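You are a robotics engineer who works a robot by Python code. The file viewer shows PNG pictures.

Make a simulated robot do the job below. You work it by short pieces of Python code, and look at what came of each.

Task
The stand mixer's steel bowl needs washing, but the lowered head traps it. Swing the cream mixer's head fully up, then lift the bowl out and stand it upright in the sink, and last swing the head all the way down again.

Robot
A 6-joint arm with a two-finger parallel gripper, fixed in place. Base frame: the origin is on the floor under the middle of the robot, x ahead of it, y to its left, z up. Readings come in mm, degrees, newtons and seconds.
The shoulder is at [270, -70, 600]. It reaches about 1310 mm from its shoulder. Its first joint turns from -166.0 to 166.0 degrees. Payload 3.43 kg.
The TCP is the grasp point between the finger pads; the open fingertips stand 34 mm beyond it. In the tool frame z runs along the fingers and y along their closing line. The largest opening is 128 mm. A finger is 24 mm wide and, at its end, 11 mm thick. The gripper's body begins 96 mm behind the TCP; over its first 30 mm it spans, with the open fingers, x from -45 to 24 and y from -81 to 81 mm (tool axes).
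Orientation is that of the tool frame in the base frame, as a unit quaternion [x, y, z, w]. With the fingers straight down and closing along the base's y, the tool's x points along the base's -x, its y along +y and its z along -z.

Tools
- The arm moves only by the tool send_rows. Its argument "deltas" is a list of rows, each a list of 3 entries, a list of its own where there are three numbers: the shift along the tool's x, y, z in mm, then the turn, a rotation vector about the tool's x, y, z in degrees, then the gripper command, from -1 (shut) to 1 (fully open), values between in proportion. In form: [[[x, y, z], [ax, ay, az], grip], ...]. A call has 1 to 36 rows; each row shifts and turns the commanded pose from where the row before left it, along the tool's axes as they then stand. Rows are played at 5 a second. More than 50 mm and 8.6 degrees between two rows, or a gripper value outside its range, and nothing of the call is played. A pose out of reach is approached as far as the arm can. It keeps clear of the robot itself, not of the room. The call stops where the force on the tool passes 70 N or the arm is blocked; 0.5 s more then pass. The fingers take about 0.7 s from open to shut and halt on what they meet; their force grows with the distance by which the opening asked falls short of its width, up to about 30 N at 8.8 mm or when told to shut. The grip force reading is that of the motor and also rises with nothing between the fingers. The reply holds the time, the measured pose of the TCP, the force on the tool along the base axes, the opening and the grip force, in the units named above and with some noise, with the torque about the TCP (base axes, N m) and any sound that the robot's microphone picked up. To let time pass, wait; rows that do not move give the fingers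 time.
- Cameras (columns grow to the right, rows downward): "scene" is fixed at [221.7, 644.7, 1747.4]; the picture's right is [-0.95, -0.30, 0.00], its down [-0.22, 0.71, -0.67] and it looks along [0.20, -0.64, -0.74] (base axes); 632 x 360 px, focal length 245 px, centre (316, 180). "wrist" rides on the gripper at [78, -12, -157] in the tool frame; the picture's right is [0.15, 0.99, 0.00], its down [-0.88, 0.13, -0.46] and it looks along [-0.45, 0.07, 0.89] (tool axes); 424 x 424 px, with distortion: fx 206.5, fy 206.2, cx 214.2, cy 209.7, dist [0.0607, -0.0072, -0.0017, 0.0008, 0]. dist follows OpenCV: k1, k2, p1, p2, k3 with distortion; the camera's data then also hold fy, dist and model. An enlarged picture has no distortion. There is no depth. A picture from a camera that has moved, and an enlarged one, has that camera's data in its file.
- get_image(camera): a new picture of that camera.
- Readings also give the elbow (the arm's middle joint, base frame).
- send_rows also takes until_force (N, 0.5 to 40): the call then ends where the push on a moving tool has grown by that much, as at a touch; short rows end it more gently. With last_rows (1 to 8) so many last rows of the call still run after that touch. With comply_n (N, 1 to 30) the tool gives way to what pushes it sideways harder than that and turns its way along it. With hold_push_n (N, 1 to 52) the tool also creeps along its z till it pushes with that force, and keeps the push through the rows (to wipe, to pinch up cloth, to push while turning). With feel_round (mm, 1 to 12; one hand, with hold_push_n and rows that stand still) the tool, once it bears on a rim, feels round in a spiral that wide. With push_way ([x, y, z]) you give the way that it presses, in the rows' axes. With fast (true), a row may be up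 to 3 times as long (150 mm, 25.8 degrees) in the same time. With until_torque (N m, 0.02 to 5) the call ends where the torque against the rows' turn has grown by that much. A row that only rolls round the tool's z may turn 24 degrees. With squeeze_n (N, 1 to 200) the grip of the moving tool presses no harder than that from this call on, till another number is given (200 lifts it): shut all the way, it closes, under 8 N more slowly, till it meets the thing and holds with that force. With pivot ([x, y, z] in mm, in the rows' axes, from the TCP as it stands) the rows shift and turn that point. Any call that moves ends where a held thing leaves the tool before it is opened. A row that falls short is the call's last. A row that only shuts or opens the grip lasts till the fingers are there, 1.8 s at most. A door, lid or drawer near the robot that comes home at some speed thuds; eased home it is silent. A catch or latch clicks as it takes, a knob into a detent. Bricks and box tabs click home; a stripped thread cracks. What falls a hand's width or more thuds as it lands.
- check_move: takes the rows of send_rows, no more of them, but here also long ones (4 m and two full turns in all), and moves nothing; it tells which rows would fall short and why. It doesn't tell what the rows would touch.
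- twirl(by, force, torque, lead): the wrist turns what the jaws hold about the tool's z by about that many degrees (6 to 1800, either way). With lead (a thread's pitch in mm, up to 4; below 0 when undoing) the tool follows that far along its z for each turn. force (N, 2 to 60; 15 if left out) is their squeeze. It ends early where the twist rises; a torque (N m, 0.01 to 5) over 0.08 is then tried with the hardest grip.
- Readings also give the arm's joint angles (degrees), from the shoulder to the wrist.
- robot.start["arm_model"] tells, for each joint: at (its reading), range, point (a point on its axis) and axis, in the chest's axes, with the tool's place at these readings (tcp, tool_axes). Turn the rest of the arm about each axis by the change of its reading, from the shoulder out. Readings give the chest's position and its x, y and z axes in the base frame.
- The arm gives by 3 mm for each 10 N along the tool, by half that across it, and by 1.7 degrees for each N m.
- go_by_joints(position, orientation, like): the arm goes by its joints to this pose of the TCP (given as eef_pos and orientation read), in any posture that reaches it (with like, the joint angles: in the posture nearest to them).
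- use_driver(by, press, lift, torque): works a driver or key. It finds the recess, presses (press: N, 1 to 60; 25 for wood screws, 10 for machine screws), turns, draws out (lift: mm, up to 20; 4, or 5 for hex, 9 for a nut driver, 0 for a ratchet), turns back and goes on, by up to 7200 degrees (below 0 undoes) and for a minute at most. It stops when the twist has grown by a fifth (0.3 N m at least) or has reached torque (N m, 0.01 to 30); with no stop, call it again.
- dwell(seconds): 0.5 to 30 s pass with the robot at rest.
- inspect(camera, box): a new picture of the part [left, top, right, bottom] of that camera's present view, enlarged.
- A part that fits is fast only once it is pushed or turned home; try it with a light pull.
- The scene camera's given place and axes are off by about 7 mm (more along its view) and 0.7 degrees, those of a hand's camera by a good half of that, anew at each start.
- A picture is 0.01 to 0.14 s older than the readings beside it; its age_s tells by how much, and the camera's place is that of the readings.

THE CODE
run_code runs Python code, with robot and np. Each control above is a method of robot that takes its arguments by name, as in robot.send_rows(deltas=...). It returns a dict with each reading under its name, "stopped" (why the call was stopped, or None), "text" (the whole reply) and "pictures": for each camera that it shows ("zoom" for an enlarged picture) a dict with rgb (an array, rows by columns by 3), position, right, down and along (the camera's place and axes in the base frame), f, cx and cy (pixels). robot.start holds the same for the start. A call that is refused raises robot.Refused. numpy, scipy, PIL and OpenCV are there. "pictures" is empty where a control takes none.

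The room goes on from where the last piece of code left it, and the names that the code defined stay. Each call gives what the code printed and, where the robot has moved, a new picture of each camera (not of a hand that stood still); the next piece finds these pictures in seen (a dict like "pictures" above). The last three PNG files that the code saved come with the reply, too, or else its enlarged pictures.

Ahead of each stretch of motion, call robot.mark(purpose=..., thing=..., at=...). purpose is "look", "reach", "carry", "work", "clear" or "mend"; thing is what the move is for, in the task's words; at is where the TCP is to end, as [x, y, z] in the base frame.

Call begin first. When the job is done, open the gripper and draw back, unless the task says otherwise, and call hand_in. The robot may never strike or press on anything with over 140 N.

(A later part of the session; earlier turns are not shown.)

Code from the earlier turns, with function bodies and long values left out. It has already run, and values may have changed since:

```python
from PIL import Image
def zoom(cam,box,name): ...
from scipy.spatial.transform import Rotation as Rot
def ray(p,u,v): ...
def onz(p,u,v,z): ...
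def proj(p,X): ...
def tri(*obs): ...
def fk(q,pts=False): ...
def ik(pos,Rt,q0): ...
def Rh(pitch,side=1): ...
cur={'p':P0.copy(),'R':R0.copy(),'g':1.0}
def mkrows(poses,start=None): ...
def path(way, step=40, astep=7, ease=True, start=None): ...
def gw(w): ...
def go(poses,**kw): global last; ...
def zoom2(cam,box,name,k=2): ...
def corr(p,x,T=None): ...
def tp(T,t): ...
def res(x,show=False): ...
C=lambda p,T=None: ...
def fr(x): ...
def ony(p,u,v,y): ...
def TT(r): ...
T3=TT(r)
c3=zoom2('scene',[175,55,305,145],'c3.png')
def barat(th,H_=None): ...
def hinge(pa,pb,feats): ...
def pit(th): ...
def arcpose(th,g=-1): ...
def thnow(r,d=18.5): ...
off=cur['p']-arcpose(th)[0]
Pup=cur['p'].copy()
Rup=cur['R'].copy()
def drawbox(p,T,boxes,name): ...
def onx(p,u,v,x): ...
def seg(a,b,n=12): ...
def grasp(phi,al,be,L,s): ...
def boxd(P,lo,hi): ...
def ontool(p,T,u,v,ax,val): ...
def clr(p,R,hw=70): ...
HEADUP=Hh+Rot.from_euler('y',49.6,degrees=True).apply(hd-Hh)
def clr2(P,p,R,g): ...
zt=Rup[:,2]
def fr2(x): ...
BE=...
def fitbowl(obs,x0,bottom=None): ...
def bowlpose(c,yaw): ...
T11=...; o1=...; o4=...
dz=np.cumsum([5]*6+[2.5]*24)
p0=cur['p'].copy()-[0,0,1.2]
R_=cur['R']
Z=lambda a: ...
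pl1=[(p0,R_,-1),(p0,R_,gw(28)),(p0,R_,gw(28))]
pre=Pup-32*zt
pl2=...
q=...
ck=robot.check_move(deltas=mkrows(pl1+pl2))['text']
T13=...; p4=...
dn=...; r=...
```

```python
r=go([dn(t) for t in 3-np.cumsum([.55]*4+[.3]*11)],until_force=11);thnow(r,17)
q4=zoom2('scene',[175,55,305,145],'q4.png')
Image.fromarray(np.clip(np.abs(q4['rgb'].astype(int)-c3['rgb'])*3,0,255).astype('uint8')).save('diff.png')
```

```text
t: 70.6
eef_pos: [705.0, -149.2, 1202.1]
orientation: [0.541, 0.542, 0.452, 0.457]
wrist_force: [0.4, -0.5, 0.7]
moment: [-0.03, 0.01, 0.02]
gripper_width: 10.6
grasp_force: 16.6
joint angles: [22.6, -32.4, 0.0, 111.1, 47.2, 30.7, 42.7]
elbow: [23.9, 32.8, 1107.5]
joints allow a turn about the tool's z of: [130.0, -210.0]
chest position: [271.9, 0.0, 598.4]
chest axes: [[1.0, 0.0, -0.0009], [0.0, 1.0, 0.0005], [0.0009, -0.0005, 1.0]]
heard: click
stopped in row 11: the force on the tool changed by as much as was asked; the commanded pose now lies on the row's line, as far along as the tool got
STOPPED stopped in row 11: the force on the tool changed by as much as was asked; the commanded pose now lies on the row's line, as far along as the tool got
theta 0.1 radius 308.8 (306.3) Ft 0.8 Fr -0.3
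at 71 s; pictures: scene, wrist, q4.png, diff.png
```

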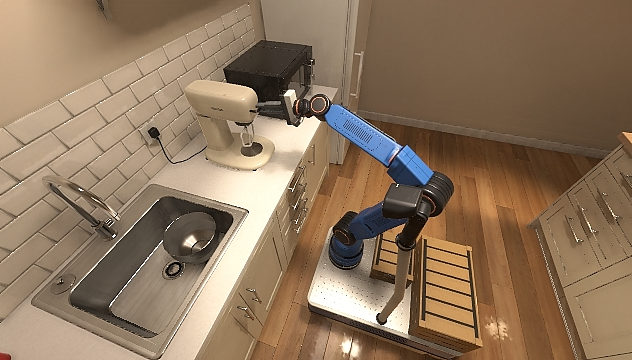

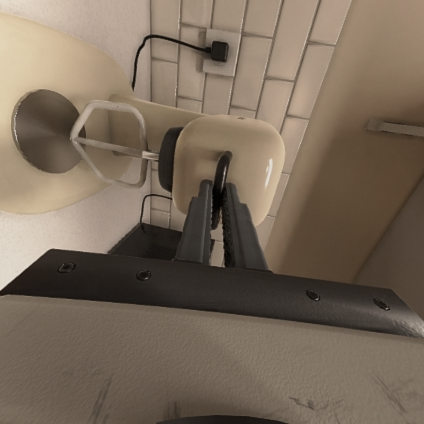

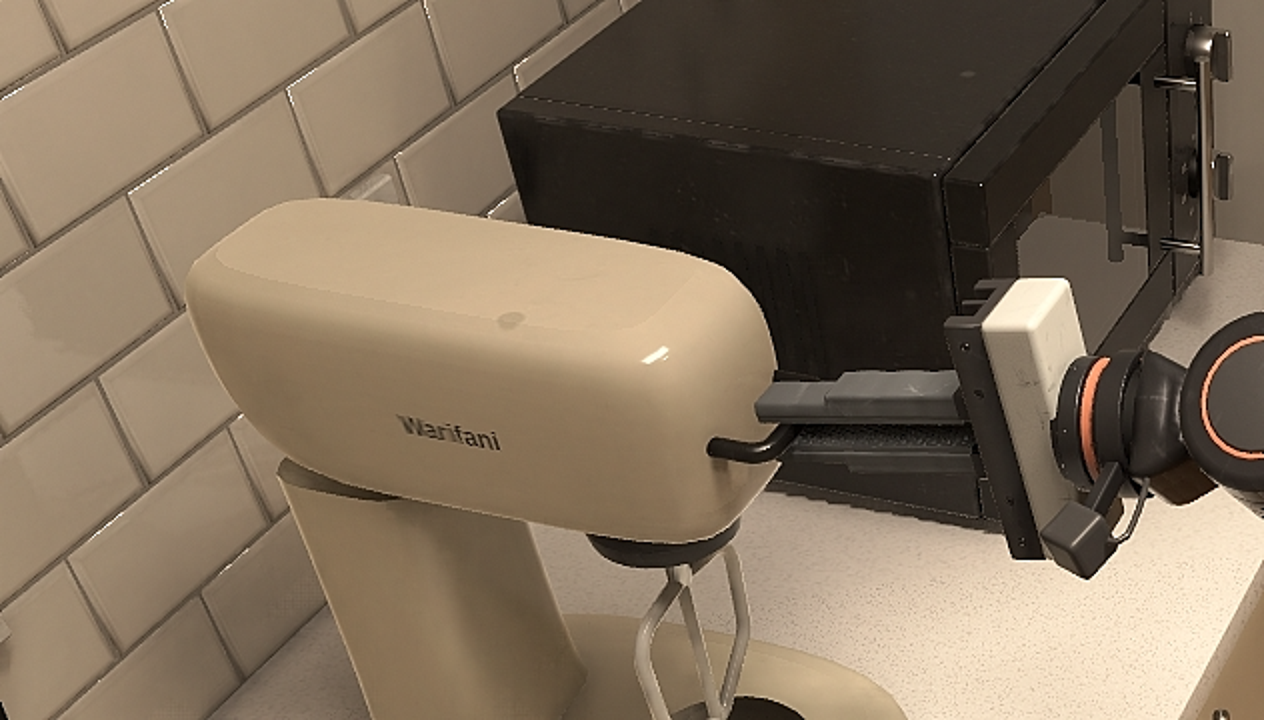

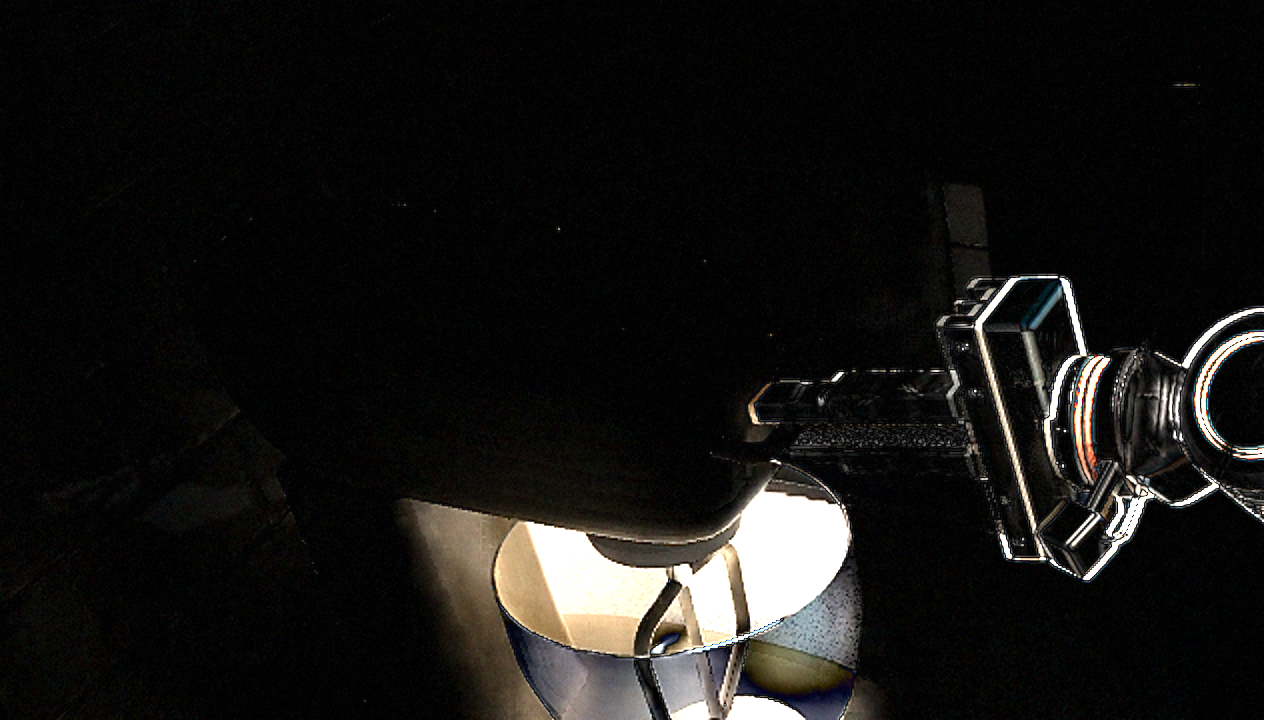

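```python
p0=cur['p'].copy();R_=cur['R']
end=np.array([605,-110,1228.])
robot.mark(purpose='clear',thing="mixer head's handle",at=list(map(float,end)))
r=go([(p0,R_,gw(34)),(p0,R_,gw(34))],squeeze_n=200)
if r['gripper_width']>25:
    r=go(path([(p0-35*R_[:,2],R_,gw(50)),(end,Rh(15),1)],step=22))
    s3=zoom2('scene',[100,60,310,310],'s3.png')
    s4=zoom2('scene',[175,55,305,145],'s4.png')
    print('head diff',np.abs(s4['rgb'][200:480,190:700].astype(int)-c3['rgb'][200:480,190:700]).mean())
    fitbowl([(C(p4),u,v) for u,v in [(491,365),(512,420),(580,446),(660,425),(730,365),(764,290),(745,240),(680,216),(590,236),(520,293)]],[860,325,888,0,0])
```

```text
t: 72.1
eef_pos: [704.5, -148.3, 1201.0]
orientation: [0.544, 0.541, 0.454, 0.453]
wrist_force: [-0.1, 0.1, 0.0]
mean force: [0.0, -0.3, 0.02]
moment: [0.0, -0.05, 0.01]
gripper_width: 33.9
grasp_force: 0.1
joint angles: [22.6, -32.3, 0.0, 111.0, 46.9, 30.9, 43.5]
elbow: [24.3, 33.2, 1108.6]
joints allow a turn about the tool's z of: [130.0, -210.0]
chest position: [271.9, 0.0, 598.4]
chest axes: [[1.0, 0.0, -0.001], [0.0, 1.0, 0.0005], [0.001, -0.0005, 1.0]]
t: 74.0
eef_pos: [605.9, -110.4, 1226.1]
orientation: [0.563, 0.562, 0.429, 0.428]
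wrist_force: [0.2, -0.6, 0.1]
moment: [-0.02, 0.02, 0.01]
gripper_width: 128.0
grasp_force: 0.1
joint angles: [23.2, -40.0, 0.0, 107.7, 33.2, 43.9, 58.5]
elbow: [-36.4, 62.9, 1068.4]
joints allow a turn about the tool's z of: [110.0, -230.0]
chest position: [271.8, 0.0, 598.5]
chest axes: [[1.0, 0.0, -0.0008], [0.0, 1.0, 0.0004], [0.0008, -0.0004, 1.0]]
head diff 1.1256676003734827
bowl [846.32 327.06 907.33  -0.57   1.75] 2.021105026569529
at 74 s; pictures: scene, wrist, s3.png, s4.png
```

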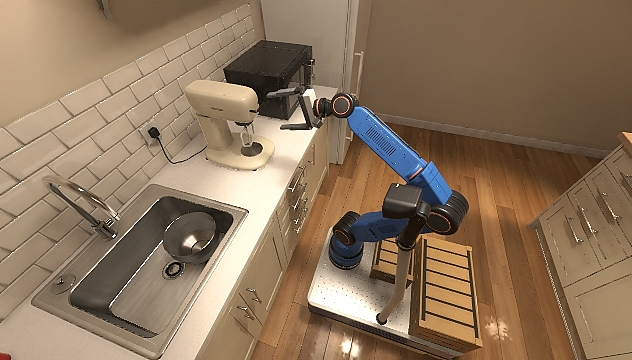

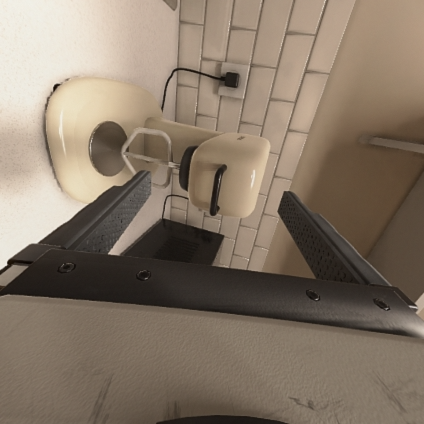

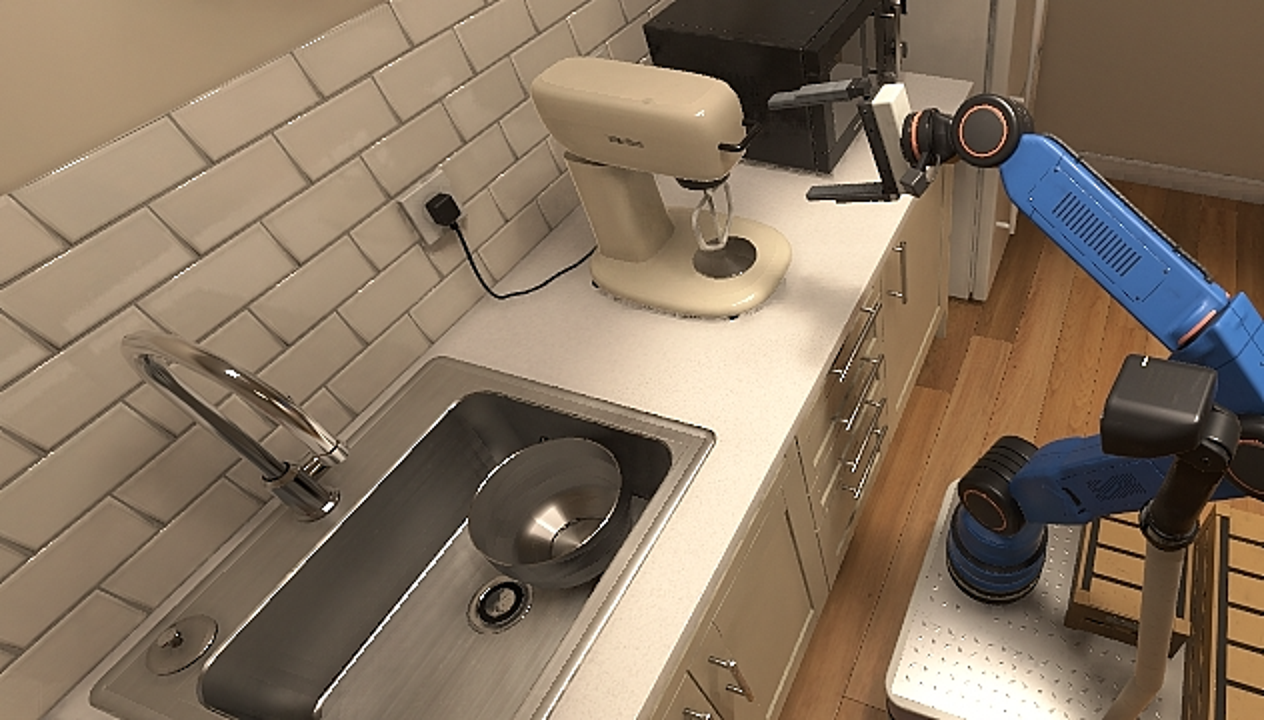

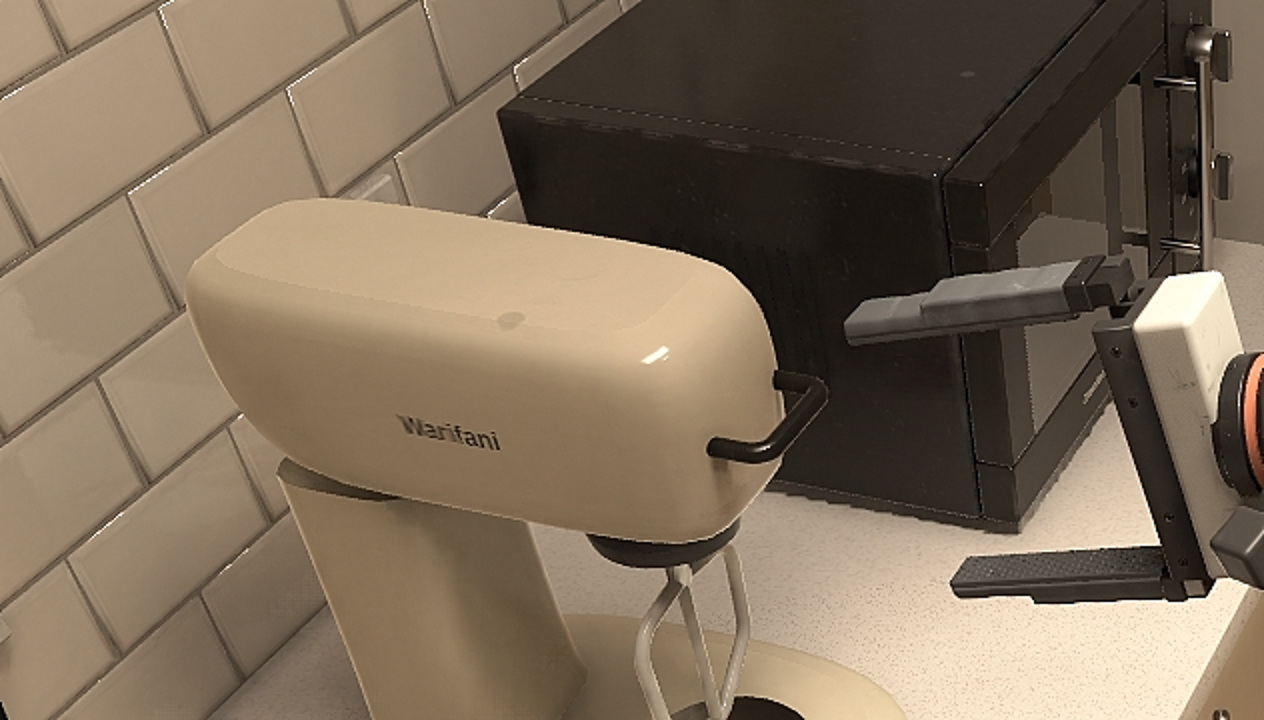

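Request:
hand_in()

```text
Handed in.
```

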